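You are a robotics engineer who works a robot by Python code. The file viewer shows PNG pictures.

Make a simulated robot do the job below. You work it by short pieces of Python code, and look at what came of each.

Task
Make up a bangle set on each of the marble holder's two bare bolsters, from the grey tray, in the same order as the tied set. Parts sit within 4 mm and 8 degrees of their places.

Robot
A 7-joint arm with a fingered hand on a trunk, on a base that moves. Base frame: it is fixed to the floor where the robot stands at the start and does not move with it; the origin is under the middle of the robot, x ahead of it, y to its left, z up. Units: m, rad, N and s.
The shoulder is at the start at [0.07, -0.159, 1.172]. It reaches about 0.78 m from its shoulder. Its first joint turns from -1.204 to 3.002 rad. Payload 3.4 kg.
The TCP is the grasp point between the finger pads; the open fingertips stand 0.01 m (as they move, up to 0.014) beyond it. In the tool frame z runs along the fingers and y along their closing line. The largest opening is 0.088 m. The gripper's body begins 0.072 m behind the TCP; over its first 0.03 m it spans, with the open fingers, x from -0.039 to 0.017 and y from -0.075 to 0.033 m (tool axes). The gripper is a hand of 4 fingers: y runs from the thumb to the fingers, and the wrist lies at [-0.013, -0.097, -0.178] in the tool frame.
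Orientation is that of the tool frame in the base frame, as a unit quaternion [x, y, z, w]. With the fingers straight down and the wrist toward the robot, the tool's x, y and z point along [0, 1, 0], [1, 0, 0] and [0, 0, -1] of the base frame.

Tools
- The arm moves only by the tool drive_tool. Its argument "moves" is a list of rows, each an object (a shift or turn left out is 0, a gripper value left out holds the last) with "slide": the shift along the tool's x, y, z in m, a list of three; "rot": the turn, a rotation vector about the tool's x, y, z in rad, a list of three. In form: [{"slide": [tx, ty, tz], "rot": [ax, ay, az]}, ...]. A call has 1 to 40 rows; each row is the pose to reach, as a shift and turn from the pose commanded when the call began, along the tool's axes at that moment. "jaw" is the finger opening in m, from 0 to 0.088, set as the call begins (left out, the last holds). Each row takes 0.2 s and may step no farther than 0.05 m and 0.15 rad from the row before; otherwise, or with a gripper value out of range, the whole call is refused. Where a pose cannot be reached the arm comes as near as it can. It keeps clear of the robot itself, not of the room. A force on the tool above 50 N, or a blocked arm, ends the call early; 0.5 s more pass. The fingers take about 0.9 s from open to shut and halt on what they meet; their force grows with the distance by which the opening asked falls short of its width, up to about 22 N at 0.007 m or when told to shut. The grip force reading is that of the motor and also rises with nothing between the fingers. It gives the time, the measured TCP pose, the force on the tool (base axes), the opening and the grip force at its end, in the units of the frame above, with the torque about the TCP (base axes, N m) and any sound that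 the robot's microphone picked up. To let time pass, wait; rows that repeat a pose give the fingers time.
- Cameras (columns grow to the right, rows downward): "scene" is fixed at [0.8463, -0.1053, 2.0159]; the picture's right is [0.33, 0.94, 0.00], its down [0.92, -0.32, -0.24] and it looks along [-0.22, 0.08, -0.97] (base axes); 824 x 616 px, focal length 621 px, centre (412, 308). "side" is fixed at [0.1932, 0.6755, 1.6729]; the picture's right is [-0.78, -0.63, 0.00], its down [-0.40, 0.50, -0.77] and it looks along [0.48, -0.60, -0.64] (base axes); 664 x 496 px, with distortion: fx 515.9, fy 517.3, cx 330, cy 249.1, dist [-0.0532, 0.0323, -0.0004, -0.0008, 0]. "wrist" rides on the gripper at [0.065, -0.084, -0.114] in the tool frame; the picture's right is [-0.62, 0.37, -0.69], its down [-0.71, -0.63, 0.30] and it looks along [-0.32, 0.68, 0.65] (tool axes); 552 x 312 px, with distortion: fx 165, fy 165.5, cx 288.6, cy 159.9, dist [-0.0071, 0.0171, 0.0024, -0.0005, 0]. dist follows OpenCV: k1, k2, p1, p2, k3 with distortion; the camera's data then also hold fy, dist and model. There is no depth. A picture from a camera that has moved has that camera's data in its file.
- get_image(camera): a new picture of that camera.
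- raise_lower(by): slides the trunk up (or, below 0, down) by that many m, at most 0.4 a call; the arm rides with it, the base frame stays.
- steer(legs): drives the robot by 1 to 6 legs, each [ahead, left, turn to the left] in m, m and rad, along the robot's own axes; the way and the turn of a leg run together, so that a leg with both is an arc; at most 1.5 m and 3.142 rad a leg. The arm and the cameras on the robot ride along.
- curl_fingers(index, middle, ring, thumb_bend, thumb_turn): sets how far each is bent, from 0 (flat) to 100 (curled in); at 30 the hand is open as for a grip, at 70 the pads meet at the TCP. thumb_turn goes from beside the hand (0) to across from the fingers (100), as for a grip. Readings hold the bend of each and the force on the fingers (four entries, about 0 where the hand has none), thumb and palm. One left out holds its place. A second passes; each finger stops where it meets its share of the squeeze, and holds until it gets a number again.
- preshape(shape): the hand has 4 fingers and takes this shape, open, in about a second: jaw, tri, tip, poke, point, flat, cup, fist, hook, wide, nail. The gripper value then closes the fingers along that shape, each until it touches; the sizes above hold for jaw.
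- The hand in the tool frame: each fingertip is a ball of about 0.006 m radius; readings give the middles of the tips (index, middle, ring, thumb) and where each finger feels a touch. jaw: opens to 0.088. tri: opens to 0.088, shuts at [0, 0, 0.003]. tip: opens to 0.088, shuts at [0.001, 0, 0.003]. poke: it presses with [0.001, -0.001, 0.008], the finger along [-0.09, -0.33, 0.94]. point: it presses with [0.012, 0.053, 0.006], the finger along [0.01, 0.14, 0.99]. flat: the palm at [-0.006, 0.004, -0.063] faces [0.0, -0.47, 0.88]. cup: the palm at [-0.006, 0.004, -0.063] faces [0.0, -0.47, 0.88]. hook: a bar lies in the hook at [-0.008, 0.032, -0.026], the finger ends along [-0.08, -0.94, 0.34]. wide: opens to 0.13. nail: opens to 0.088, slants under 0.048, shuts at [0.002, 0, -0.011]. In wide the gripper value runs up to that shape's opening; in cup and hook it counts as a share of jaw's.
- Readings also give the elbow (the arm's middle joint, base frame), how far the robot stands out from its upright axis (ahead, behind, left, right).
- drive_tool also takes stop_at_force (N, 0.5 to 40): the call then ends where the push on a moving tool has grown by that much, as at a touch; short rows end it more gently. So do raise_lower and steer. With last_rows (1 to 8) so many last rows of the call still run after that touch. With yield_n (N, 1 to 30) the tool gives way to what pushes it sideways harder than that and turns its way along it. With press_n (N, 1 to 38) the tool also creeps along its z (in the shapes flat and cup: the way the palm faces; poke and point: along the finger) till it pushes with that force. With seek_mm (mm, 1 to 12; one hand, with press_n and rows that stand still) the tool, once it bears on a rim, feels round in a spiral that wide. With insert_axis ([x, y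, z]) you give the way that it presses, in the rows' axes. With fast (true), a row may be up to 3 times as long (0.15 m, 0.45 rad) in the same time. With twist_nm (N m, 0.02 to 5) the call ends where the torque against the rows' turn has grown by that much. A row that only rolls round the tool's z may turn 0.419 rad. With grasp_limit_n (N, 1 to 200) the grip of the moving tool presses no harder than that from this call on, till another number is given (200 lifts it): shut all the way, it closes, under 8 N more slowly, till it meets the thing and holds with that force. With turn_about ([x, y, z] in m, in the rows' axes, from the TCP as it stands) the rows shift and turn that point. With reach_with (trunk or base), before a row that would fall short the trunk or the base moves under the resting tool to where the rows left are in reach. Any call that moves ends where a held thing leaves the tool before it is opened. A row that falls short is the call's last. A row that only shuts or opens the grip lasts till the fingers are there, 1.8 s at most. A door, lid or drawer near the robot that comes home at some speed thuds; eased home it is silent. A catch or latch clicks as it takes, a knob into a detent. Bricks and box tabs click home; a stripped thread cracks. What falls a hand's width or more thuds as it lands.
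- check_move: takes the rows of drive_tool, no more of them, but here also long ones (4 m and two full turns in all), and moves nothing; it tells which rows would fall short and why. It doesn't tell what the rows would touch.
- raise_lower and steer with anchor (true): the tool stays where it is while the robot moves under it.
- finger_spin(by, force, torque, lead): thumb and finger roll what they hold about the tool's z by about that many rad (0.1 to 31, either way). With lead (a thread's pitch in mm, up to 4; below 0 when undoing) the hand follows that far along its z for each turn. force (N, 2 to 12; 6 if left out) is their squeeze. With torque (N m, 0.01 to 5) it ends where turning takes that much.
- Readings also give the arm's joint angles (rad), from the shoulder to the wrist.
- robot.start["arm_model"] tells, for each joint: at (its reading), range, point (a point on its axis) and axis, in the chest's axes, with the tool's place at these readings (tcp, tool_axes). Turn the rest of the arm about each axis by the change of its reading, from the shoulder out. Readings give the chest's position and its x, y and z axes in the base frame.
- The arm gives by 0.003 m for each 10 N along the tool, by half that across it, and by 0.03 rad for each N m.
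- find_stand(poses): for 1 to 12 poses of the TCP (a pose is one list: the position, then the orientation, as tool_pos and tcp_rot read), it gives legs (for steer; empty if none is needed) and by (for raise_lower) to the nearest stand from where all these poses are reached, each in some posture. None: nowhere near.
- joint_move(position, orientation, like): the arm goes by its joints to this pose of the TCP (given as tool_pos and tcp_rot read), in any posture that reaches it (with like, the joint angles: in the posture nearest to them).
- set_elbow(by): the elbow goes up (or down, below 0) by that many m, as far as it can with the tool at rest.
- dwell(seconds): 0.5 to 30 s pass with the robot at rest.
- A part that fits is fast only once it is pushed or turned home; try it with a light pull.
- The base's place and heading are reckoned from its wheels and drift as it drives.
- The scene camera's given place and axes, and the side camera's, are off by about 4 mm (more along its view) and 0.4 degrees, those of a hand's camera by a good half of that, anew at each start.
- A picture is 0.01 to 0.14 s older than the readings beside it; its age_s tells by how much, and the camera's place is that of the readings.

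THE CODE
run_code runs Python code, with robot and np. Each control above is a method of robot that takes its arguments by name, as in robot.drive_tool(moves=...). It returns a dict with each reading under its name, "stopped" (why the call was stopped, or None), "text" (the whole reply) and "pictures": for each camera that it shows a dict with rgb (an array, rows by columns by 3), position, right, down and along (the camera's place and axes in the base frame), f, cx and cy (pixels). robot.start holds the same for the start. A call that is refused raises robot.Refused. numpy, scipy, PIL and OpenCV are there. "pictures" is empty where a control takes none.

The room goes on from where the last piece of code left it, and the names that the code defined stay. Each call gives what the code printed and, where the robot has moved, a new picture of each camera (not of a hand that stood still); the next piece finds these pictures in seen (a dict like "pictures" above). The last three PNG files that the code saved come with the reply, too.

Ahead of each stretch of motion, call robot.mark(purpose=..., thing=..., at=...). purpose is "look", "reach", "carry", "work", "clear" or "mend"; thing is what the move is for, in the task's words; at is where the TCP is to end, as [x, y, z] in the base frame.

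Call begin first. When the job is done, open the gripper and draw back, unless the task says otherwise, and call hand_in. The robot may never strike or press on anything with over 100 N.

Request:
begin()

```text
The code runs in /workdir/runs/start0.
time_s: 0.0
tool_pos: [0.445, -0.395, 1.2712]
tcp_rot: [0.707, 0.707, 0.0, -0.001]
contact_force: [-0.2, 0.5, 0.0]
torque: [-0.02, -0.02, 0.03]
finger_gap: 0.0878
finger_force: 0.0
shape: jaw
bend: [30.0, 30.0, 30.0, 30.0, 97.0]
finger forces: [0.0, 0.0, 0.0, 0.0, 0.1, 0.0]
fingertips: [[0.0047, 0.0491, 0.0018], [-0.0089, 0.0504, 0.0029], [-0.0233, 0.0503, 0.0005], [0.0002, -0.0497, 0.0014]]
joint angles: [2.63, 1.3, 1.225, 1.468, 1.672, 1.637, -2.988]
elbow: [0.1257, -0.4211, 1.2561]
trunk travel left (down, up): [-0.795, 0.045]
robot x, y, heading: [0.0021, -0.0007, -0.005]
stands out: [0.509, 0.225, 0.221, 0.484]
chest position: [0.0007, -0.0021, 1.1727]
chest axes: [[1.0, 0.0, -0.0002], [0.0, 1.0, 0.0018], [0.0002, -0.0018, 1.0]]
at 0 s; pictures: scene, wrist, side
```

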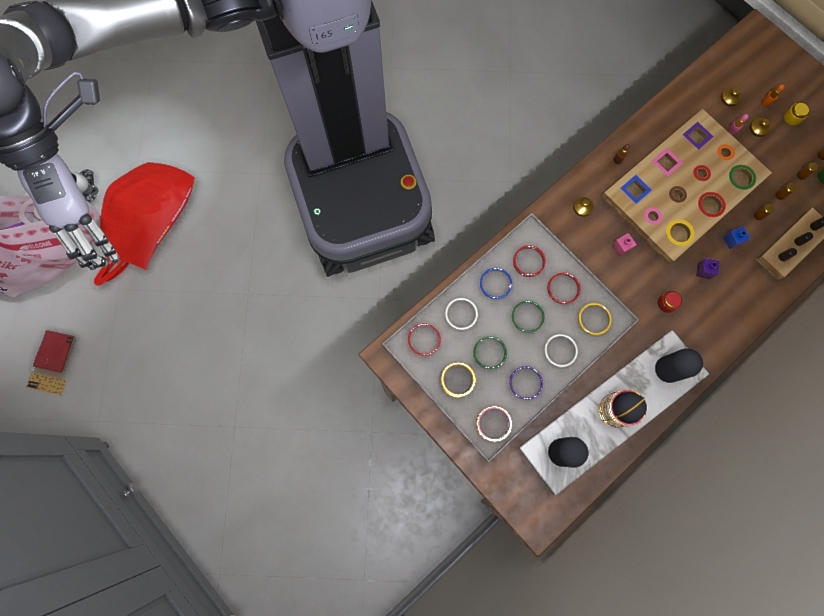

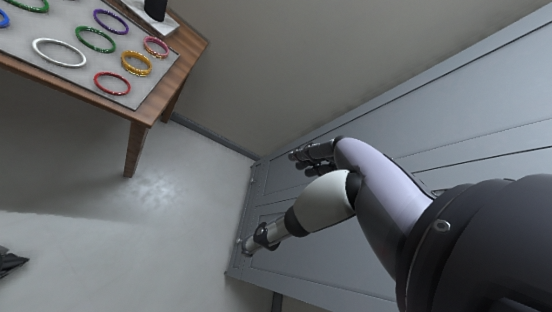

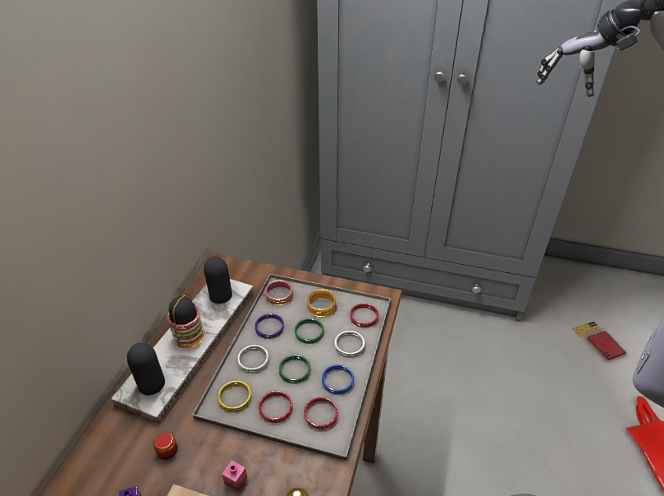

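```python
from PIL import Image
import cv2, json
S=robot.start
print(S.keys())
for k,v in S['pictures'].items():
    print(k,{a:(b if a!='rgb' else b.shape) for a,b in v.items()})
print(S['arm_model'])
def crop(rgb,box,scale,name):
    im=Image.fromarray(rgb).crop(box); im=im.resize((int(im.width*scale),int(im.height*scale)),Image.BICUBIC); im.save(name)
crop(S['pictures']['scene']['rgb'],(370,200,720,510),3.5,'a.png')
crop(S['pictures']['side']['rgb'],(100,240,400,470),4,'b.png')
crop(S['pictures']['side']['rgb'],(155,285,220,360),14,'c.png')
```

```text
dict_keys(['stopped', 'text', 'time_s', 'tool_pos', 'tcp_rot', 'contact_force', 'torque', 'finger_gap', 'finger_force', 'shape', 'bend', 'finger forces', 'fingertips', 'joint angles', 'elbow', 'trunk travel left (down, up)', 'robot x, y, heading', 'stands out', 'chest position', 'chest axes', 'pictures', 'arm_model'])
scene {'position': array([ 0.8463, -0.1053,  2.0159]), 'right': array([0.3308, 0.9437, 0.    ]), 'down': array([ 0.9172, -0.3215, -0.2351]), 'along': array([-0.2219,  0.0778, -0.972 ]), 'f': 621.1, 'cx': 412.0, 'cy': 308.0, 'age_s': 0.038, 'rgb': (616, 824, 3)}
wrist {'position': array([ 0.3609, -0.3293,  1.3842]), 'right': array([ 0.3672, -0.6215,  0.692 ]), 'down': array([-0.6291, -0.714 , -0.3073]), 'along': array([ 0.685 , -0.3226, -0.6532]), 'f': 165.0, 'cx': 288.6, 'cy': 159.9, 'fy': 165.5, 'dist': array([-0.0071,  0.0171,  0.0024, -0.0005,  0.    ]), 'model': 'radial', 'age_s': 0.033, 'rgb': (312, 552, 3)}
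side {'position': array([0.1932, 0.6755, 1.6729]), 'right': array([-0.7791, -0.6269,  0.    ]), 'down': array([-0.4021,  0.4998, -0.7672]), 'along': array([ 0.4809, -0.5977, -0.6414]), 'f': 515.9, 'cx': 330.0, 'cy': 249.1, 'fy': 517.3, 'dist': array([-0.0532,  0.0323, -0.0004, -0.0008,  0.    ]), 'model': 'radial', 'age_s': 0.031, 'rgb': (496, 664, 3)}
{'at': [2.63091, 1.29975, 1.22609, 1.46817, 1.6722, 1.63747, -2.98888], 'range': [[-1.15192, 2.96706], [-0.40143, 2.56563], [-2.56563, 2.56563], [0.03491, 2.51327], [-2.86234, 2.86234], [-2.00713, 2.00713], [-3.00197, 3.00197]], 'point': [[0.0698, -0.09, 0.0005], [0.0698, -0.1567, 0.0006], [0.0808, -0.2375, 0.0203], [0.1275, -0.4188, 0.0843], [0.1989, -0.4326, 0.1496], [0.3475, -0.4021, 0.2781], [0.3806, -0.4022, 0.2342]], 'axis': [[0.0, -1.0, 0.0018], [0.8725, -0.0009, -0.4887], [0.1308, -0.9631, 0.2354], [-0.662, 0.0918, 0.7438], [0.7475, 0.1532, 0.6464], [-0.1214, 0.9882, -0.0939], [0.6019, -0.002, -0.7986]], 'slides': [False, False, False, False, False, False, False], 'tcp': [0.4444, -0.39, 0.1002], 'tool_axes': [[0.0001, 1.0, -0.0024], [1.0, -0.0001, 0.0001], [0.0001, -0.0024, -1.0]]}
at 0 s; pictures: a.png, b.png, c.png
```

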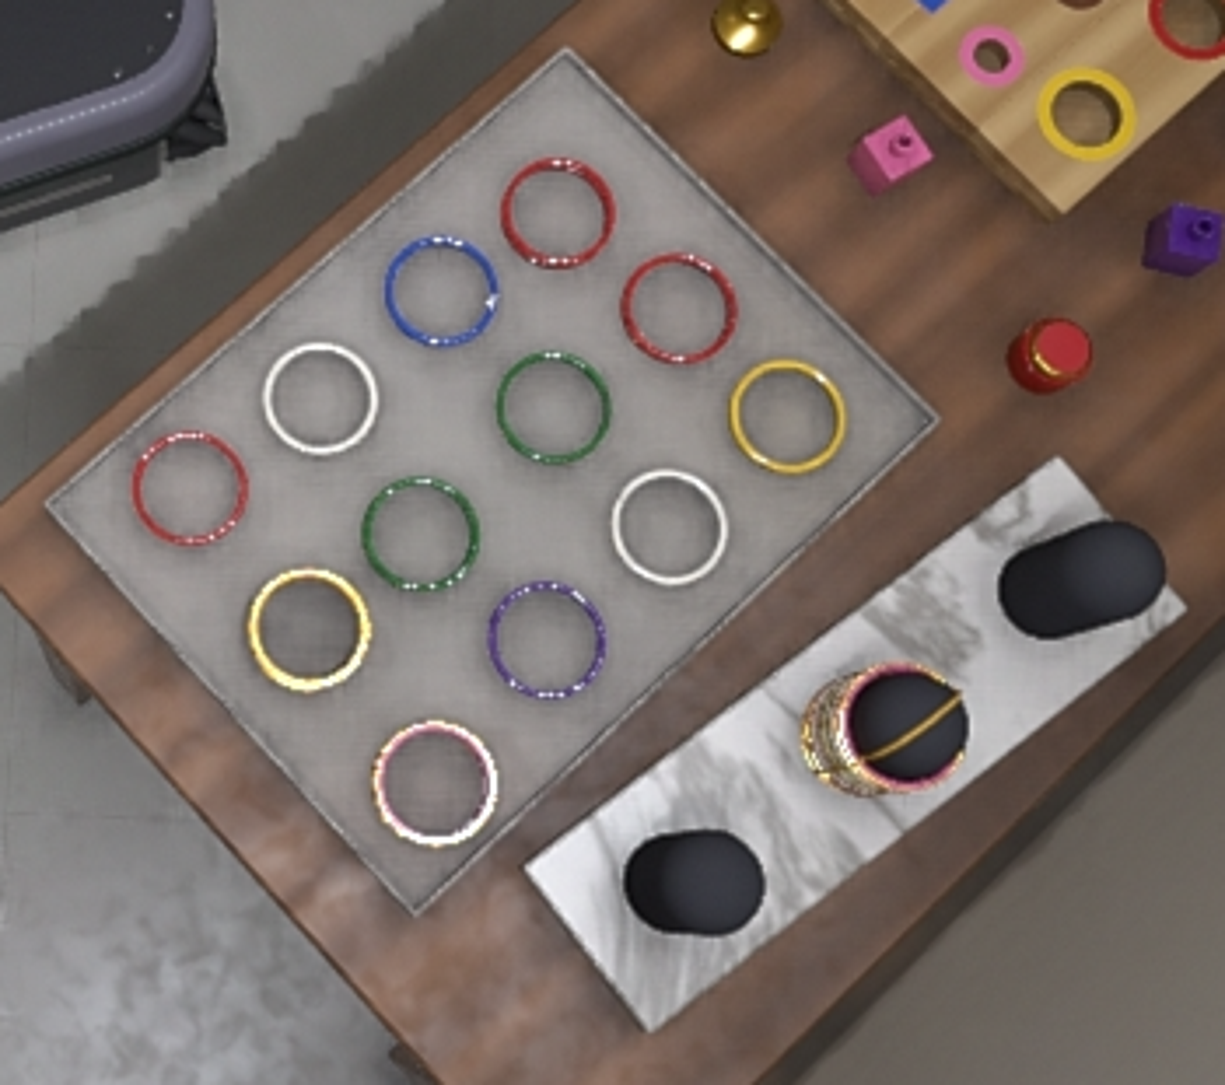

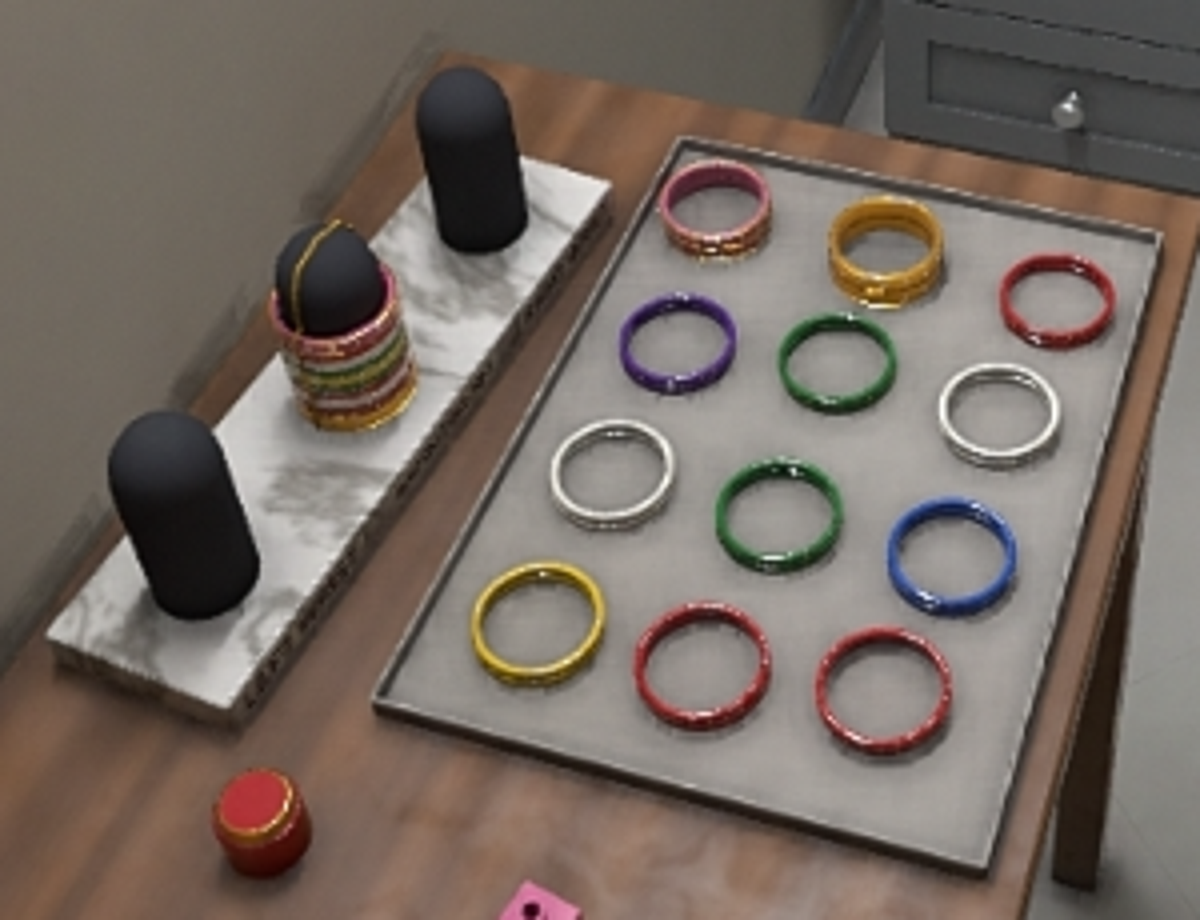

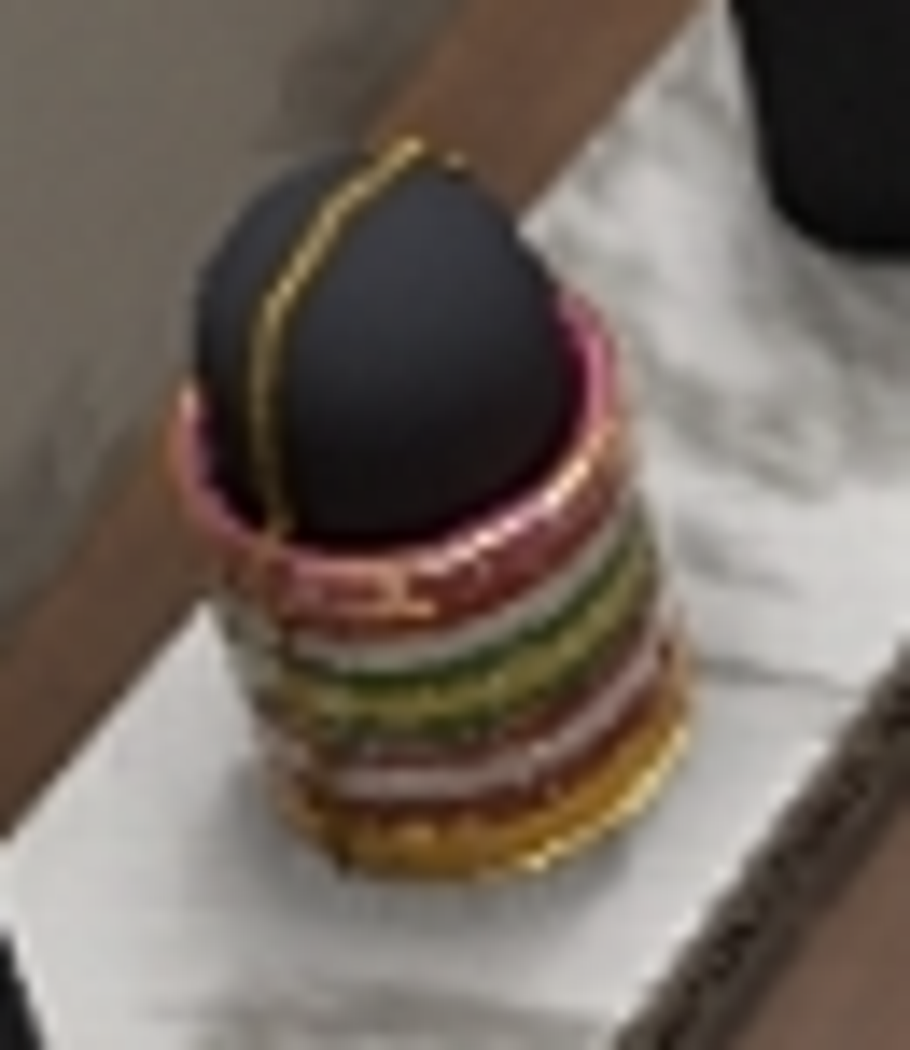

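```python
def grab(cam,n=1):
    ims=[];p=None
    for i in range(n):
        r=robot.get_image(camera=cam)
        p=r['pictures'][cam]; ims.append(p['rgb'].astype(np.float32))
    q=dict(p); q['rgb']=np.mean(ims,0); q['sd']=np.std(ims,0).mean()
    return q
sc0=grab('scene',8); sd0=grab('side',8); wr0=grab('wrist',8)
print(sc0['sd'],sd0['sd'],wr0['sd'])
def crop(rgb,box,scale,name=None,gamma=1.0):
    a=np.clip(rgb,0,255).astype(np.float32)[box[1]:box[3],box[0]:box[2]]
    a=cv2.resize(a,None,fx=scale,fy=scale,interpolation=cv2.INTER_LANCZOS4)
    a=(255*(np.clip(a,0,255)/255)**gamma).astype(np.uint8)
    if name: Image.fromarray(a).save(name)
    return a
crop(sd0['rgb'],(255,272,385,362),10,'a.png')
crop(sd0['rgb'],(210,340,360,435),9,'b.png')
crop(wr0['rgb'],(0,0,180,110),7,'c.png')
print(robot.get_image(camera='side')['text'])
```

```text
0.7041419 0.69083357 6.907299
taken
at 0 s; pictures: a.png, b.png, c.png
```

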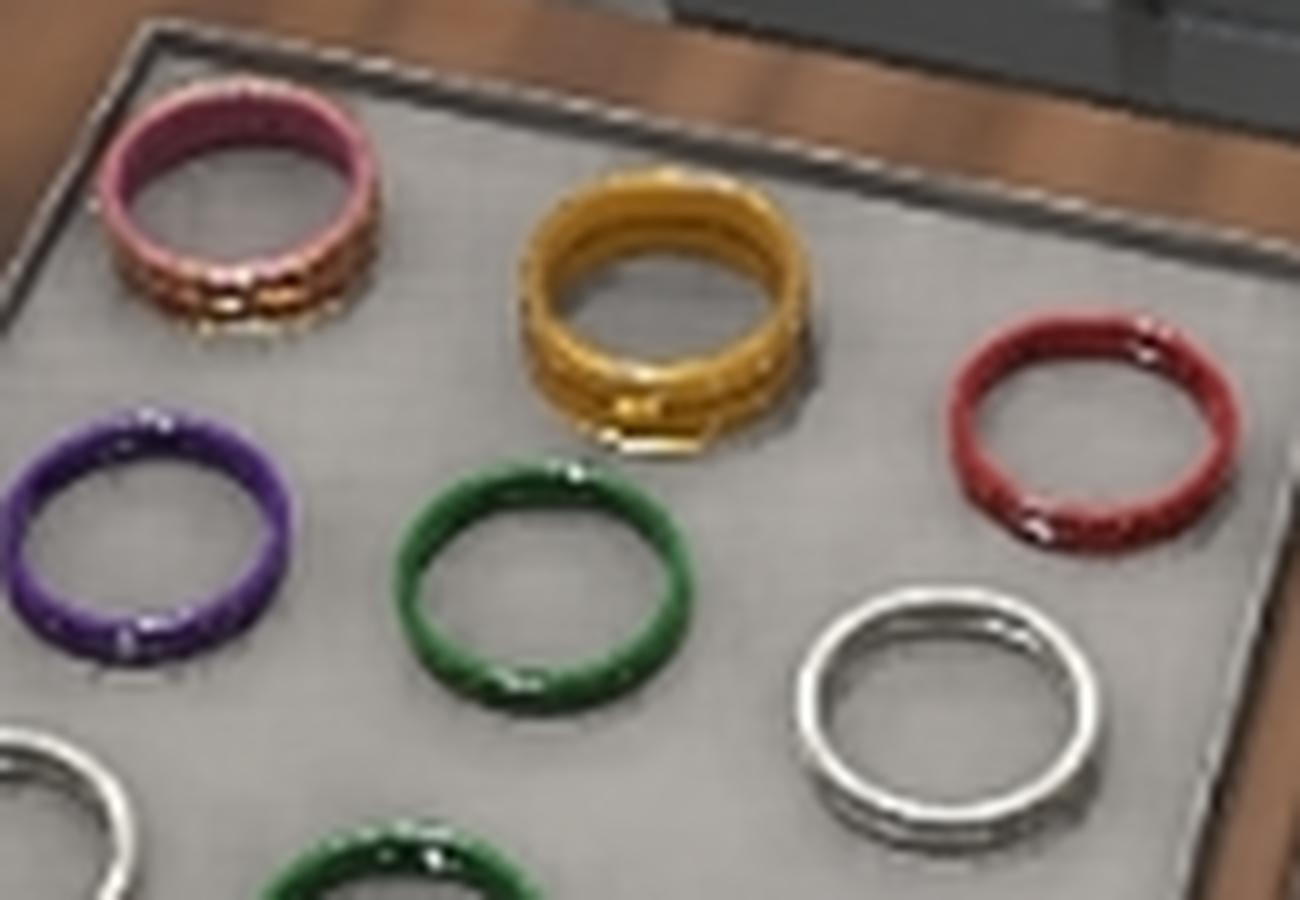

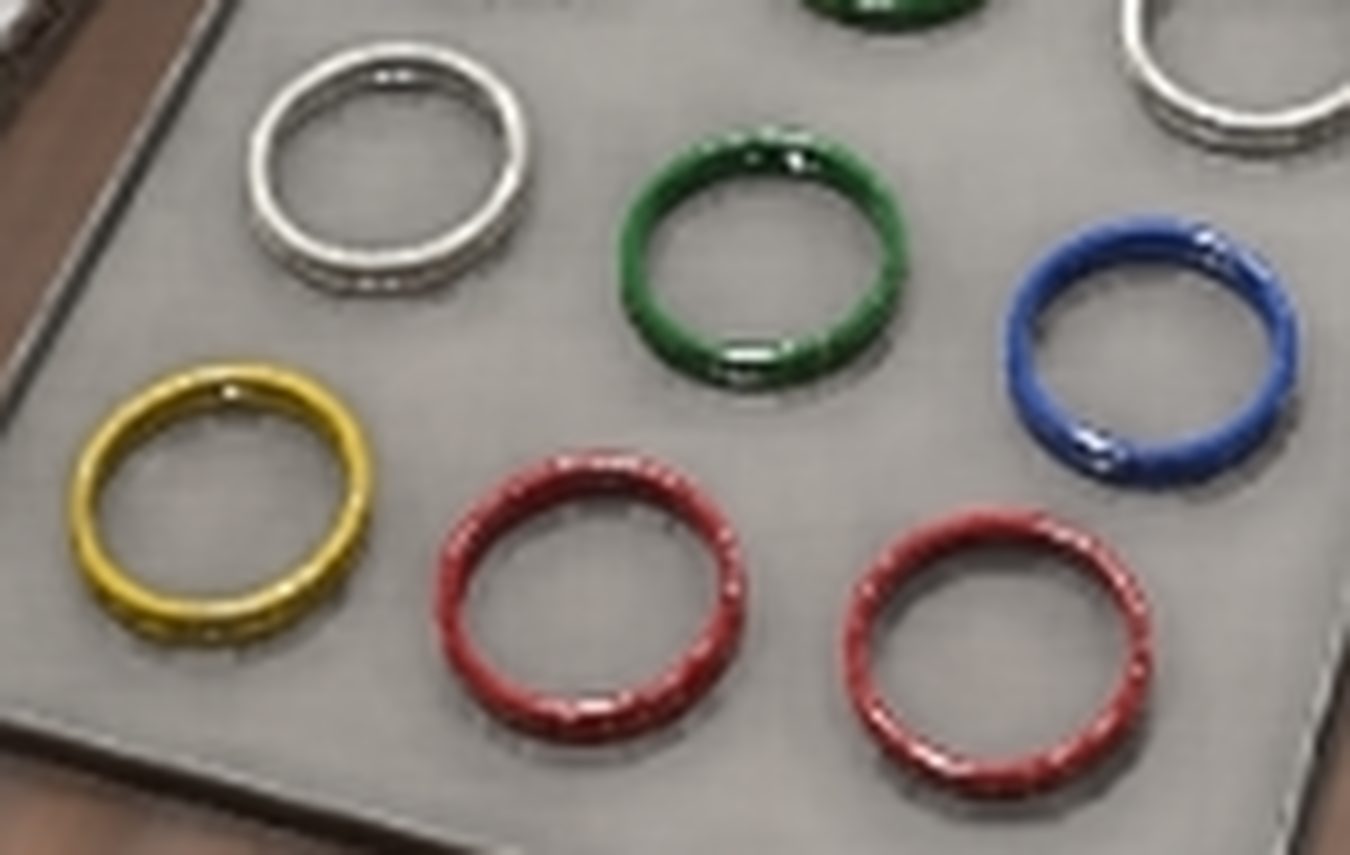

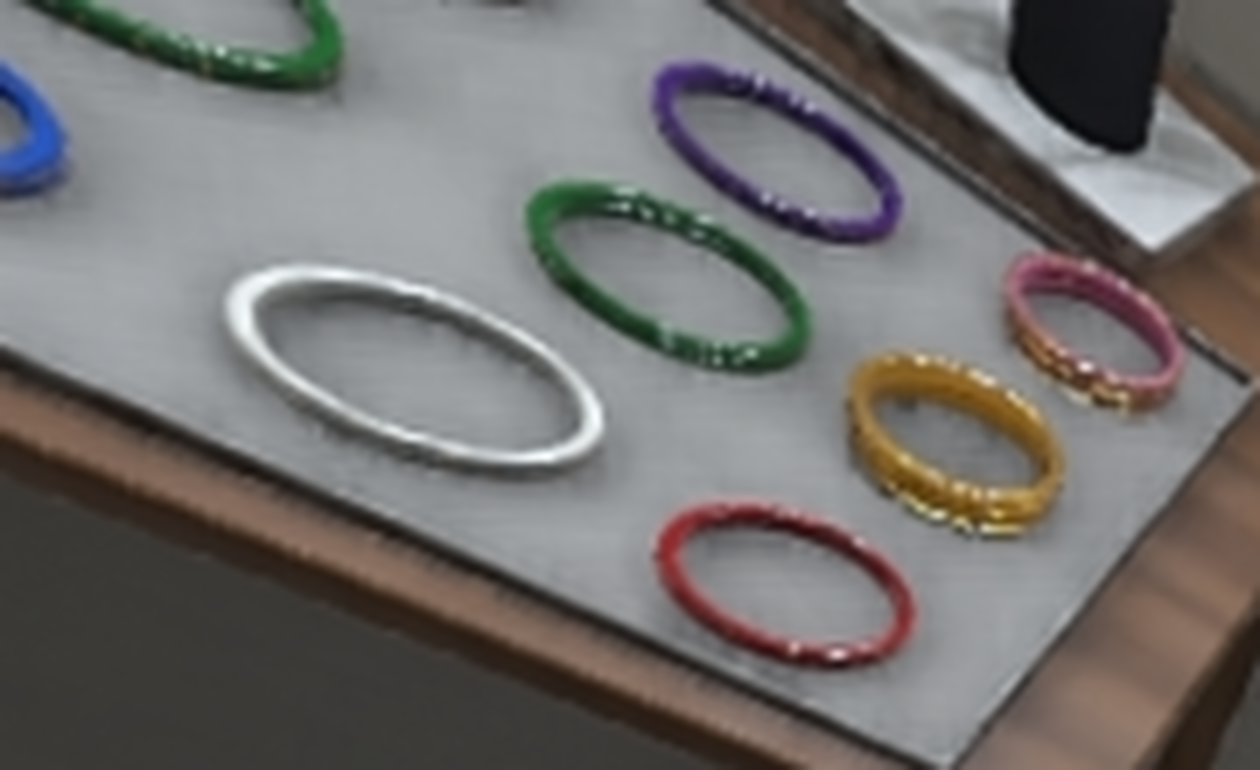

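```python
from scipy.optimize import least_squares
from scipy.spatial.transform import Rotation as Rot
np.set_printoptions(precision=4,suppress=True,linewidth=160)
def camR(c):
    R=np.array([c['right'],c['down'],c['along']],float)
    U,_,Vt=np.linalg.svd(R); return U@Vt
def camK(c): return np.array([[c['f'],0,c['cx']],[0,c.get('fy',c['f']),c['cy']],[0,0,1.]])
def proj(c,P):
    P=np.atleast_2d(P); X=(P-c['position'])@camR(c).T
    x=X[:,0]/X[:,2]; y=X[:,1]/X[:,2]
    d=c.get('dist',np.zeros(5)); r2=x*x+y*y
    k=1+d[0]*r2+d[1]*r2*r2+d[4]*r2**3
    xd=x*k+2*d[2]*x*y+d[3]*(r2+2*x*x); yd=y*k+d[2]*(r2+2*y*y)+2*d[3]*x*y
    return np.c_[c['f']*xd+c['cx'],c.get('fy',c['f'])*yd+c['cy']]
def ray(c,uv):
    uv=np.atleast_2d(np.array(uv,float))
    n=cv2.undistortPointsIter(uv.reshape(-1,1,2),camK(c),np.array(c.get('dist',np.zeros(5)),float),None,None,(3,50,1e-10)).reshape(-1,2)
    d=np.c_[n,np.ones(len(n))]@camR(c); return d/np.linalg.norm(d,axis=1)[:,None]
def onz(c,uv,z):
    d=ray(c,uv); t=(z-c['position'][2])/d[:,2]; return c['position']+d*t[:,None]
def tri(obs):
    A=np.zeros((3,3));b=np.zeros(3)
    for c,uv in obs:
        d=ray(c,uv)[0]; M=np.eye(3)-np.outer(d,d); A+=M; b+=M@c['position']
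    p=np.linalg.solve(A,b)
    return p,[np.round(proj(c,p)[0]-uv,2) for c,uv in obs]
def A(u,v): return (370+(u+.5)/3.5-.5,200+(v+.5)/3.5-.5)
def B(u,v): return (100+(u+.5)/4-.5,240+(v+.5)/4-.5)
pts={'trayNW':(A(47,505),B(1160,232)),'trayN':(A(566,47),B(988,868)),'trayE':(A(938,419),B(374,700)),'trayS':(A(416,914),B(680,137)),
'marb1':(A(525,868),B(612,184)),'marb2':(A(1058,457),B(230,709)),'marb3':(A(1187,607),B(48,636)),
'red1':(A(190,488),B(1058,296)),'white1':(A(320,398),B(1000,409)),'blue':(A(441,290),B(953,551)),'red2':(A(558,212),B(884,686)),
'gold':(A(309,629),B(886,238)),'green1':(A(421,533),B(838,358)),'green2':(A(553,407),B(779,510)),'red3':(A(680,307),B(703,660)),
'pink':(A(436,783),B(716,200)),'purple':(A(547,639),B(679,338)),'white2':(A(669,526),B(613,469)),'yellow':(A(788,416),B(538,618))}
for k,(a,b) in pts.items():
    print(k,*tri([(sc0,a),(sd0,b)]))
```

```text
trayNW [ 0.6215 -0.0853  0.8039] [array([0.92, 0.62]), array([ 0.93, -0.08])]
trayN [0.4602 0.2947 0.8029] [array([0.37, 0.21]), array([ 0.49, -0.01])]
trayE [0.7412 0.4114 0.8012] [array([0.39, 0.15]), array([0.42, 0.02])]
trayS [0.9006 0.0319 0.8025] [array([1.22, 0.66]), array([1.04, 0.04])]
marb1 [0.8967 0.0947 0.8116] [array([0.92, 0.47]), array([0.8 , 0.04])]
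marb2 [0.7842 0.4614 0.8116] [array([0.06, 0.02]), array([0.07, 0.  ])]
marb3 [0.8856 0.4931 0.812 ] [array([0.24, 0.07]), array([0.23, 0.02])]
red1 [ 0.6387 -0.0058  0.8037] [array([0.79, 0.51]), array([ 0.81, -0.04])]
white1 [0.6141 0.0818 0.8046] [array([0.75, 0.46]), array([ 0.81, -0.03])]
blue [0.5769 0.1703 0.8042] [array([0.72, 0.42]), array([ 0.83, -0.02])]
red2 [0.5549 0.2521 0.8033] [array([0.65, 0.35]), array([ 0.78, -0.01])]
gold [0.7373 0.029  0.8155] [array([0.92, 0.54]), array([ 0.88, -0.01])]
green1 [0.7062 0.1086 0.804 ] [array([0.88, 0.49]), array([ 0.89, -0.01])]
green2 [0.6629 0.2061 0.8035] [array([0.86, 0.45]), array([0.93, 0.  ])]
red3 [0.6319 0.2968 0.8045] [array([0.62, 0.3 ]), array([0.7 , 0.01])]
pink [0.8385 0.0655 0.8118] [array([0.89, 0.48]), array([0.8 , 0.02])]
purple [0.7851 0.1535 0.804 ] [array([0.88, 0.45]), array([0.84, 0.02])]
white2 [0.7484 0.242  0.8042] [array([0.77, 0.36]), array([0.78, 0.03])]
yellow [0.7119 0.3305 0.8039] [array([0.67, 0.29]), array([0.72, 0.02])]
at 0 s; pictures: none, as the robot has not moved
```

```python
print('table corners',onz(sc0,[(359,355),(539,557),(755,9),(824,278)],0.79))
print('tab corner tri',tri([(sc0,(359,355)),(sd0,(402,289.5))]))
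print('base',onz(sc0,[(326,277),(435,241),(320,255),(431,215),(370,258),(287,150),(400,120)],0.1))
print('base',onz(sc0,[(326,277),(435,241),(320,255),(431,215),(370,258),(287,150),(400,120)],0.25))
print('wall foot',onz(sc0,[(400,616),(497,520)],0.0), onz(sd0,[(300,268),(320,228)],0.0))
print('leg',onz(sc0,[(390,398),(487,503)],0.0),onz(sd0,[(369,461)],0))
crop(sc0['rgb'],(0,60,160,290),5,'a.png',0.8)
crop(sd0['rgb'],(525,0,664,105),9,'b.png',0.8)
crop(wr0['rgb'],(220,120,480,312),5,'c.png',0.7)
```

```text
table corners [[ 0.6225 -0.1388  0.79  ]
 [ 1.0918  0.0578  0.79  ]
 [ 0.16    0.9706  0.79  ]
 [ 0.7866  0.8127  0.79  ]]
tab corner tri (array([ 0.6223, -0.1389,  0.789 ]), [array([0., 0.]), array([ 0., -0.])])
base [[ 0.2209 -0.1788  0.1   ]
 [ 0.2217  0.1931  0.1   ]
 [ 0.1436 -0.1749  0.1   ]
 [ 0.1323  0.2113  0.1   ]
 [ 0.2068 -0.0252  0.1   ]
 [-0.2497 -0.169   0.1   ]
 [-0.2297  0.2284  0.1   ]]
base [[ 0.2698 -0.173   0.25  ]
 [ 0.2706  0.1697  0.25  ]
 [ 0.1986 -0.1694  0.25  ]
 [ 0.1882  0.1865  0.25  ]
 [ 0.2569 -0.0315  0.25  ]
 [-0.1639 -0.1641  0.25  ]
 [-0.1455  0.2022  0.25  ]]
wall foot [[ 1.2659 -0.2903  0.    ]
 [ 1.1078  0.0809  0.    ]] [[ 1.4715 -0.6813  0.    ]
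 [ 1.5982 -0.9859  0.    ]]
leg [[ 0.6445 -0.1098  0.    ]
 [ 1.0507  0.0697  0.    ]] [[ 0.6386 -0.0907  0.    ]]
at 0 s; pictures: a.png, b.png, c.png
```

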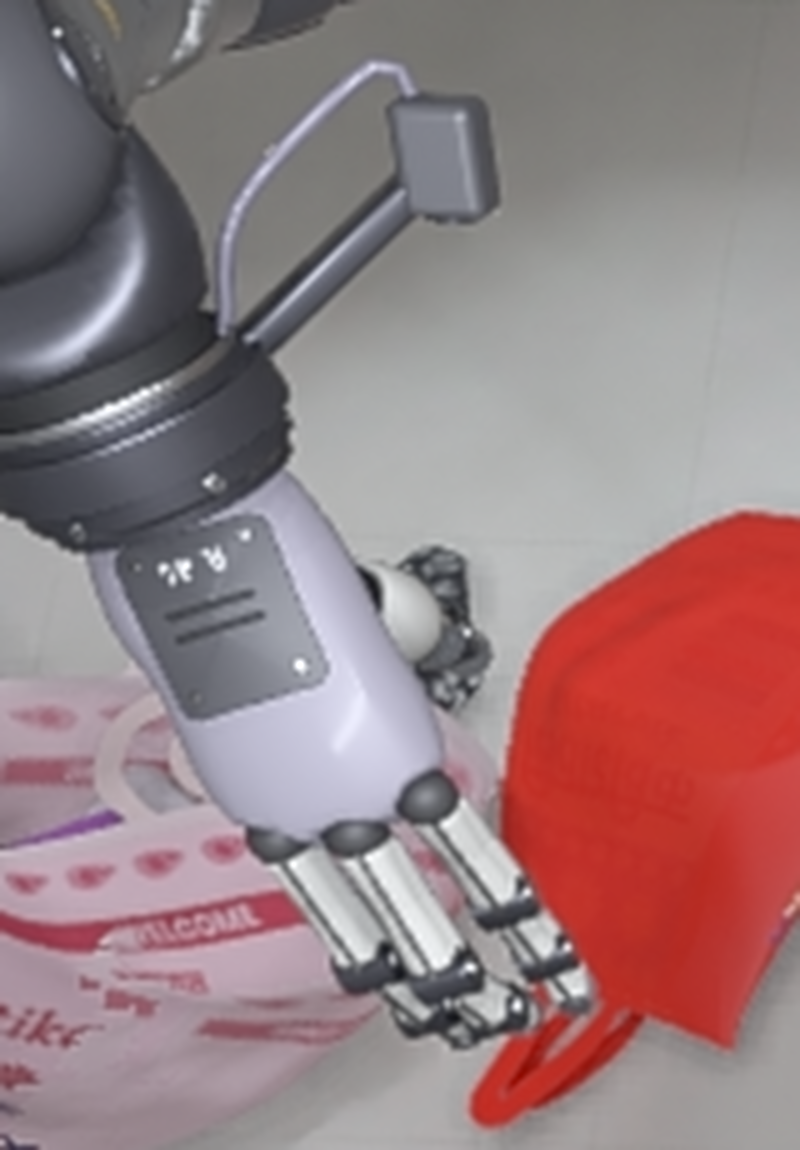

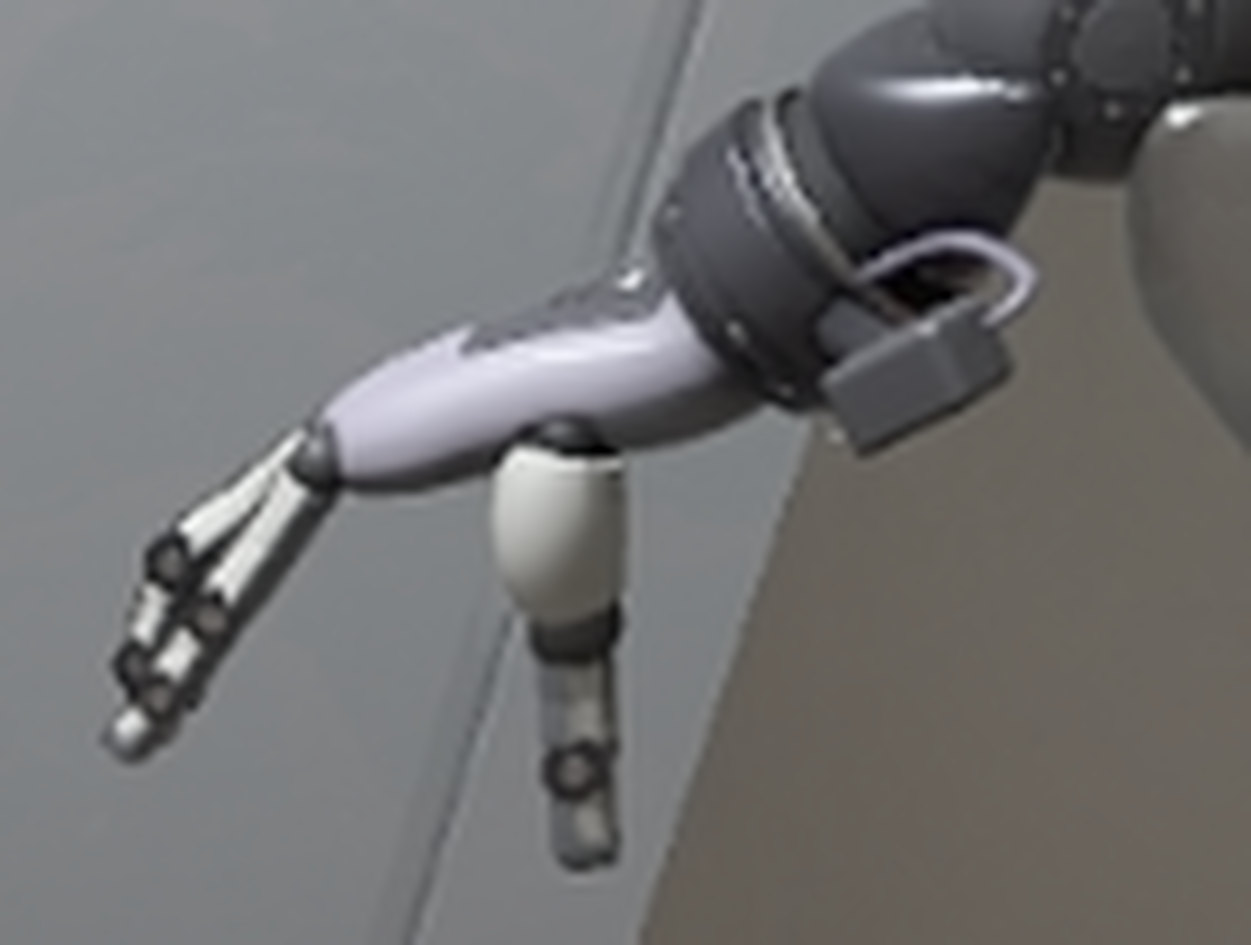

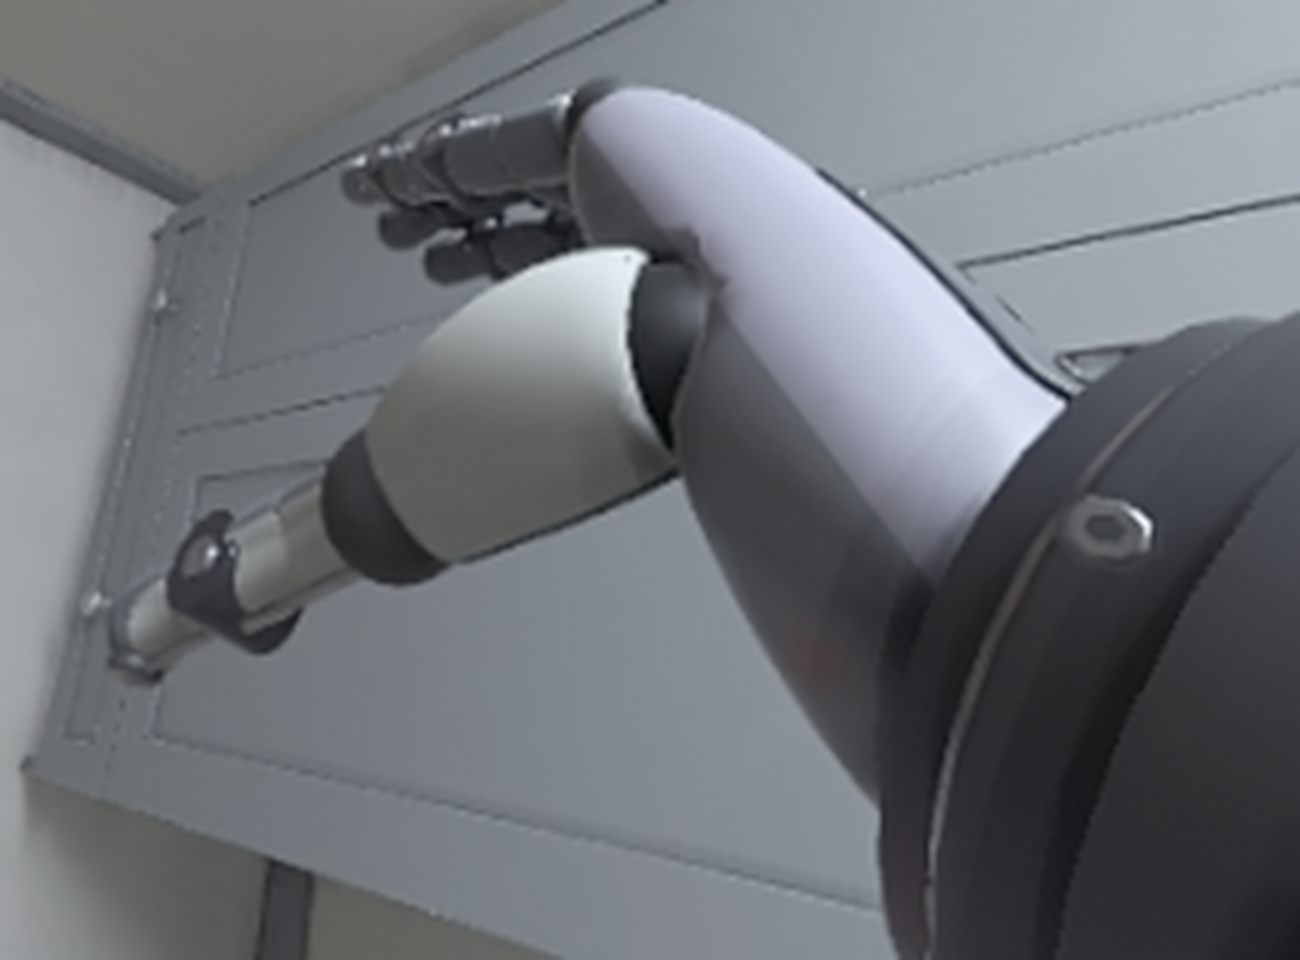

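```python
from scipy.ndimage import map_coordinates, gaussian_filter
def samp(img,uv):
    if img.ndim==2: return map_coordinates(img,[uv[...,1],uv[...,0]],order=1,mode='nearest')
    return np.stack([samp(img[...,i],uv) for i in range(img.shape[2])],-1)
def bol_pts(x,y,r,zb,zt):
    th=np.linspace(0,2*np.pi,120,endpoint=False)
    P=[np.c_[x+r*np.cos(th),y+r*np.sin(th),np.full(120,zb)]]
    for ph in np.linspace(0,np.pi/2,30):
        P.append(np.c_[x+r*np.cos(ph)*np.cos(th),y+r*np.cos(ph)*np.sin(th),np.full(120,zt-r+r*np.sin(ph))])
    return np.vstack(P)
def hull(uv):
    h=cv2.convexHull(uv.astype(np.float32))[:,0,:]; return h
def resample(h,n):
    h=np.vstack([h,h[:1]]).astype(float); s=np.r_[0,np.cumsum(np.linalg.norm(np.diff(h,axis=0),axis=1))]
    t=np.linspace(0,s[-1],n,endpoint=False); p=np.c_[np.interp(t,s,h[:,0]),np.interp(t,s,h[:,1])]
    tg=np.roll(p,-1,0)-np.roll(p,1,0); nr=np.c_[tg[:,1],-tg[:,0]]; nr/=np.linalg.norm(nr,axis=1)[:,None]
    if np.mean(np.sum(nr*(p-p.mean(0)),1))<0: nr=-nr
    return p,nr
def edges_along(gray,p,nr,w=4,sign=1,thr=4):
    s=np.arange(-w,w+.01,.125); uv=p[:,None,:]+s[None,:,None]*nr[:,None,:]
    v=map_coordinates(gray,[uv[...,1],uv[...,0]],order=3,mode='nearest'); g=sign*np.gradient(v,s,axis=1)
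    i=np.argmax(g,1); ok=(g[np.arange(len(p)),i]>thr)&(i>0)&(i<len(s)-1)
    return (p+s[i][:,None]*nr)[ok]
def sdist(h,e): return np.array([-cv2.pointPolygonTest(h.reshape(-1,1,2),(float(a),float(b)),True) for a,b in e])
def fitbol(cams,x0,zb,fixed=None):
    x=np.array(x0,float)
    for w in (5,3,2):
        E=[]
        for c in cams:
            p,nr=resample(hull(proj(c,bol_pts(x[0],x[1],x[2],zb,x[3]))),90)
            E.append(edges_along(c['rgb'].mean(2),p,nr,w))
        def res(d):
            q=x+d*1e-3
            return np.concatenate([sdist(hull(proj(c,bol_pts(q[0],q[1],q[2],zb,q[3]))),e) for c,e in zip(cams,E)])
        from scipy.optimize import approx_fprime
        def jac(d): return np.array([(res(d+np.eye(4)[i]*.1)-res(d-np.eye(4)[i]*.1))/.2 for i in range(4)]).T
        o=least_squares(res,np.zeros(4),jac=jac,loss='soft_l1',f_scale=.5); x=x+o.x*1e-3
    return x,np.std(o.fun),E
print(tri([(sc0,A(712,882)),(sd0,B(464,115))]),tri([(sc0,A(1110,574)),(sd0,B(163,464))]))
for x0 in ([0.927,0.165,0.027,0.93],[0.852,0.42,0.027,0.93]):
    print(fitbol([sc0,sd0],x0,0.8117)[:2]); print(fitbol([sd0],x0,0.8117)[:2]);print(fitbol([sc0],x0,0.8117)[:2])
```

```text
(array([0.9303, 0.1662, 0.8983]), [array([0.94, 0.43]), array([0.78, 0.08])]) (array([0.855 , 0.4213, 0.8984]), [array([1.09, 0.34]), array([1.04, 0.11])])
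(array([0.9302, 0.1666, 0.026 , 0.9241]), np.float64(0.9461579892132852))
(array([0.9341, 0.1665, 0.0264, 0.9241]), np.float64(0.16762507414946884))
(array([0.929 , 0.1652, 0.0263, 0.9198]), np.float64(0.1481382421370293))
(array([0.8525, 0.4226, 0.0261, 0.9246]), np.float64(0.6503670927173024))
(array([0.8555, 0.4223, 0.0264, 0.9234]), np.float64(0.15579712943480722))
(array([0.8517, 0.4215, 0.0262, 0.9226]), np.float64(0.1328987160505111))
at 0 s; pictures: none, as the robot has not moved
```

```python
TH=np.linspace(0,2*np.pi,72,endpoint=False)
def ring_sil(c,x,y,z0,z1,R,a):
    """silhouette of a rounded band (mid radius R, half thickness a, from z0 to z1): outer hull and hole"""
    C=np.array([x,y,0.]); er=np.c_[np.cos(TH),np.sin(TH),0*TH]; et=np.c_[-np.sin(TH),np.cos(TH),0*TH]
    outs=[];ins=[]
    for z in (z0+a,z1-a):
        P=C+R*er+[0,0,z]; v=P-c['position']; n=np.cross(et,v); n/=np.linalg.norm(n,axis=1)[:,None]
        n*=np.sign(np.sum(n*er,1))[:,None]
        outs.append(proj(c,P+a*n)); ins.append(hull(proj(c,P-a*n)))
    _,h=cv2.intersectConvexConvex(ins[0],ins[1])
    return hull(np.vstack(outs)),(hull(h[:,0,:]) if h is not None else ins[1])
def numjac(res,n,h=.1):
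    return lambda d: np.array([(res(d+np.eye(n)[i]*h)-res(d-np.eye(n)[i]*h))/(2*h) for i in range(n)]).T
def fitring(c,x0,free,gray,sign=1,ws=(2.5,1.5,1.2),thr=3):
    x=np.array(x0,float); free=list(free)
    for w in ws:
        o_,i_=ring_sil(c,*x)
        p,nr=resample(o_,70); Eo=edges_along(gray,p,nr,w,sign,thr)
        p,nr=resample(i_,70); Ei=edges_along(gray,p,nr,w,-sign,thr)
        def res(d):
            q=x.copy(); q[free]+=d*1e-3; o_,i_=ring_sil(c,*q)
            return np.r_[sdist(o_,Eo),sdist(i_,Ei)]
        o=least_squares(res,np.zeros(len(free)),jac=numjac(res,len(free)),loss='soft_l1',f_scale=.3); x[free]+=o.x*1e-3
    return x,np.median(np.abs(o.fun)),len(o.fun)
P0={k:tri([(sc0,a),(sd0,b)])[0] for k,(a,b) in pts.items()}
for k in ['red1','red2','red3','green1','green2','blue','purple','yellow','gold','pink']:
    top=P0[k][2]+.0025
    for c,uv in ((sc0,pts[k][0]),(sd0,pts[k][1])):
        p=onz(c,uv,P0[k][2])[0]
        g=c['rgb'][...,2] if k in('yellow','gold','green1','green2') else c['rgb'][...,1]
        print(k,*fitring(c,[p[0],p[1],0.795,top,0.031,0.0025],[0,1,4,5] if c is sc0 else [0,1,3,4,5],g))
```

```text
red1 [ 0.6368 -0.0069  0.795   0.8062  0.0306  0.0021] 0.20543362404063686 123
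red1 [ 0.6397 -0.0027  0.795   0.8061  0.0306  0.0024] 0.163105701857545 139
red2 [0.5537 0.251  0.795  0.8058 0.0306 0.0024] 0.17848691652366472 133
red2 [0.5562 0.2539 0.795  0.8019 0.0307 0.0017] 0.2633003718507967 129
red3 [0.6306 0.2955 0.795  0.807  0.0307 0.0019] 0.14803833793629215 129
red3 [0.6326 0.2985 0.795  0.8029 0.0306 0.0025] 0.1203475418003032 139
green1 [0.7046 0.1071 0.795  0.8065 0.0307 0.0024] 0.14516593168396894 128
green1 [0.7074 0.1111 0.795  0.8053 0.0305 0.0021] 0.15729106965515394 136
green2 [0.6613 0.2054 0.795  0.806  0.0307 0.0019] 0.12618853137406943 135
green2 [0.6636 0.2088 0.795  0.8041 0.0305 0.0027] 0.1646907533579144 138
blue [0.5757 0.1695 0.795  0.8067 0.0308 0.0017] 0.1888251254628156 122
blue [0.5782 0.1734 0.795  0.8047 0.0306 0.0022] 0.18189855458013066 135
purple [0.7831 0.1522 0.795  0.8065 0.0304 0.0017] 0.22114032253605503 125
purple [0.7862 0.1564 0.795  0.8063 0.0305 0.0022] 0.09363976447483785 140
yellow [ 0.7112  0.3271  0.795   0.8064  0.0305 -0.0006] 0.18747522969372646 125
yellow [0.711  0.3337 0.795  0.8052 0.0306 0.0014] 0.18655266257032455 128
gold [0.7379 0.026  0.795  0.818  0.0317 0.0002] 0.29192674605848307 111
gold [0.7374 0.0327 0.795  0.8156 0.0313 0.0027] 0.19419100962228308 125
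pink [0.8361 0.0647 0.795  0.8143 0.0278 0.0012] 0.25736903054181587 128
pink [0.8392 0.0681 0.795  0.8108 0.031  0.0013] 0.19643086981873814 131
at 0 s; pictures: none, as the robot has not moved
```

```python
AM=S['arm_model']; q0=np.array(AM['at']); RNG=np.array(AM['range']); AP=np.array(AM['point']); AX=np.array(AM['axis']); AX/=np.linalg.norm(AX,axis=1)[:,None]
T0=np.array(AM['tcp']); R0=np.array(AM['tool_axes']).T
def rodr(a,t):
    K=np.array([[0,-a[2],a[1]],[a[2],0,-a[0]],[-a[1],a[0],0]]); return np.eye(3)+np.sin(t)*K+(1-np.cos(t))*K@K
def fk(q):
    R=np.eye(3);t=np.zeros(3);pp=[];aa=[]
    for i in range(7):
        pp.append(R@AP[i]+t); aa.append(R@AX[i])
        Ri=rodr(AX[i],q[i]-q0[i]); t=t+R@(AP[i]-Ri@AP[i]); R=R@Ri
    return R@T0+t,R@R0,np.array(pp),np.array(aa)
def Rz(a): return rodr(np.array([0,0,1.]),a)
RD=np.array([[0,1,0],[1,0,0],[0,0,-1.]])
def ik(p,R,q,it=80,k=0.02):
    q=q.copy(); mid=RNG.mean(1); half=(RNG[:,1]-RNG[:,0])/2
    for n in range(it):
        t,Rt,pp,aa=fk(q); e=np.r_[p-t,0.3*Rot.from_matrix(R@Rt.T).as_rotvec()]
        J=np.vstack([np.cross(aa,t-pp).T,0.3*aa.T]); Ji=J.T@np.linalg.inv(J@J.T+1e-4*np.eye(6))
        s=(q-mid)/half; g=-k*s**5/half*5 if n<it-10 else 0*s
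        dq=Ji@e+(np.eye(7)-Ji@J)@g; m=np.abs(dq).max()
        q=np.clip(q+dq*min(1,.15/max(m,1e-9)),RNG[:,0],RNG[:,1])
    t,Rt,pp,aa=fk(q)
    return q,np.linalg.norm(p-t)+0.3*Rot.from_matrix(R@Rt.T).magnitude(),pp
TC=np.array([0.6223,-0.1389]); AU=np.radians(22.7); U=np.array([np.cos(AU),np.sin(AU)]); V=np.array([-U[1],U[0]])
targets={k:np.r_[P0[k][:2],0.805] for k in ['red1','red2','pink','yellow']}
targets.update(Ahi=np.array([.930,.166,.96]),Alo=np.array([.930,.166,.865]),Bhi=np.array([.853,.422,.96]),Blo=np.array([.853,.422,.865]))
def evalstand(u,v,h,dz,yaw,verbose=False):
    b=np.r_[TC+u*U+v*V,1.1727+dz]; Rb=Rz(AU+h); out=[]
    for k,p in targets.items():
        q,e,pp=ik(Rb.T@(p-b),Rb.T@Rz(AU+yaw)@RD,q0)
        mg=np.minimum(q-RNG[:,0],RNG[:,1]-q); out.append((e,mg.min(),mg.argmin()))
        if verbose: print(k,np.round(q,2),round(e,4),np.round(Rb@pp[3]+b,3))
    out=np.array(out); return out[:,0].max().round(4),out[:,1].min().round(2),int(out[out[:,1].argmin(),2])
for u in (-.28,-.2):
  for h in (0,.4):
    for dz in (0.04,-.1):
      for yaw in (-.3,0,.4):
        print(u,h,dz,yaw,evalstand(u,.36,h,dz,yaw))
```

```text
-0.28 0 0.04 -0.3 (np.float64(0.0494), np.float64(0.05), 1)
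-0.28 0 0.04 0 (np.float64(0.0383), np.float64(0.05), 3)
-0.28 0 0.04 0.4 (np.float64(0.185), np.float64(0.0), 6)
-0.28 0 -0.1 -0.3 (np.float64(0.049), np.float64(0.0), 3)
-0.28 0 -0.1 0 (np.float64(0.0191), np.float64(0.0), 3)
-0.28 0 -0.1 0.4 (np.float64(0.0949), np.float64(0.0), 6)
-0.28 0.4 0.04 -0.3 (np.float64(0.0), np.float64(0.13), 0)
-0.28 0.4 0.04 0 (np.float64(0.0), np.float64(0.21), 0)
-0.28 0.4 0.04 0.4 (np.float64(0.1059), np.float64(0.0), 6)
-0.28 0.4 -0.1 -0.3 (np.float64(0.1313), np.float64(0.0), 3)
-0.28 0.4 -0.1 0 (np.float64(0.0736), np.float64(0.0), 3)
-0.28 0.4 -0.1 0.4 (np.float64(0.0727), np.float64(0.0), 3)
-0.2 0 0.04 -0.3 (np.float64(0.0), np.float64(0.11), 3)
-0.2 0 0.04 0 (np.float64(0.0), np.float64(0.15), 3)
-0.2 0 0.04 0.4 (np.float64(0.0), np.float64(0.07), 6)
-0.2 0 -0.1 -0.3 (np.float64(0.2799), np.float64(0.0), 3)
-0.2 0 -0.1 0 (np.float64(0.2098), np.float64(0.0), 3)
-0.2 0 -0.1 0.4 (np.float64(0.1013), np.float64(0.0), 3)
-0.2 0.4 0.04 -0.3 (np.float64(0.0), np.float64(0.11), 3)
-0.2 0.4 0.04 0 (np.float64(0.0), np.float64(0.16), 3)
-0.2 0.4 0.04 0.4 (np.float64(0.0), np.float64(0.05), 6)
-0.2 0.4 -0.1 -0.3 (np.float64(0.2034), np.float64(0.0), 1)
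-0.2 0.4 -0.1 0 (np.float64(0.1633), np.float64(0.0), 1)
-0.2 0.4 -0.1 0.4 (np.float64(0.2609), np.float64(0.0), 1)
at 0 s; pictures: none, as the robot has not moved
```

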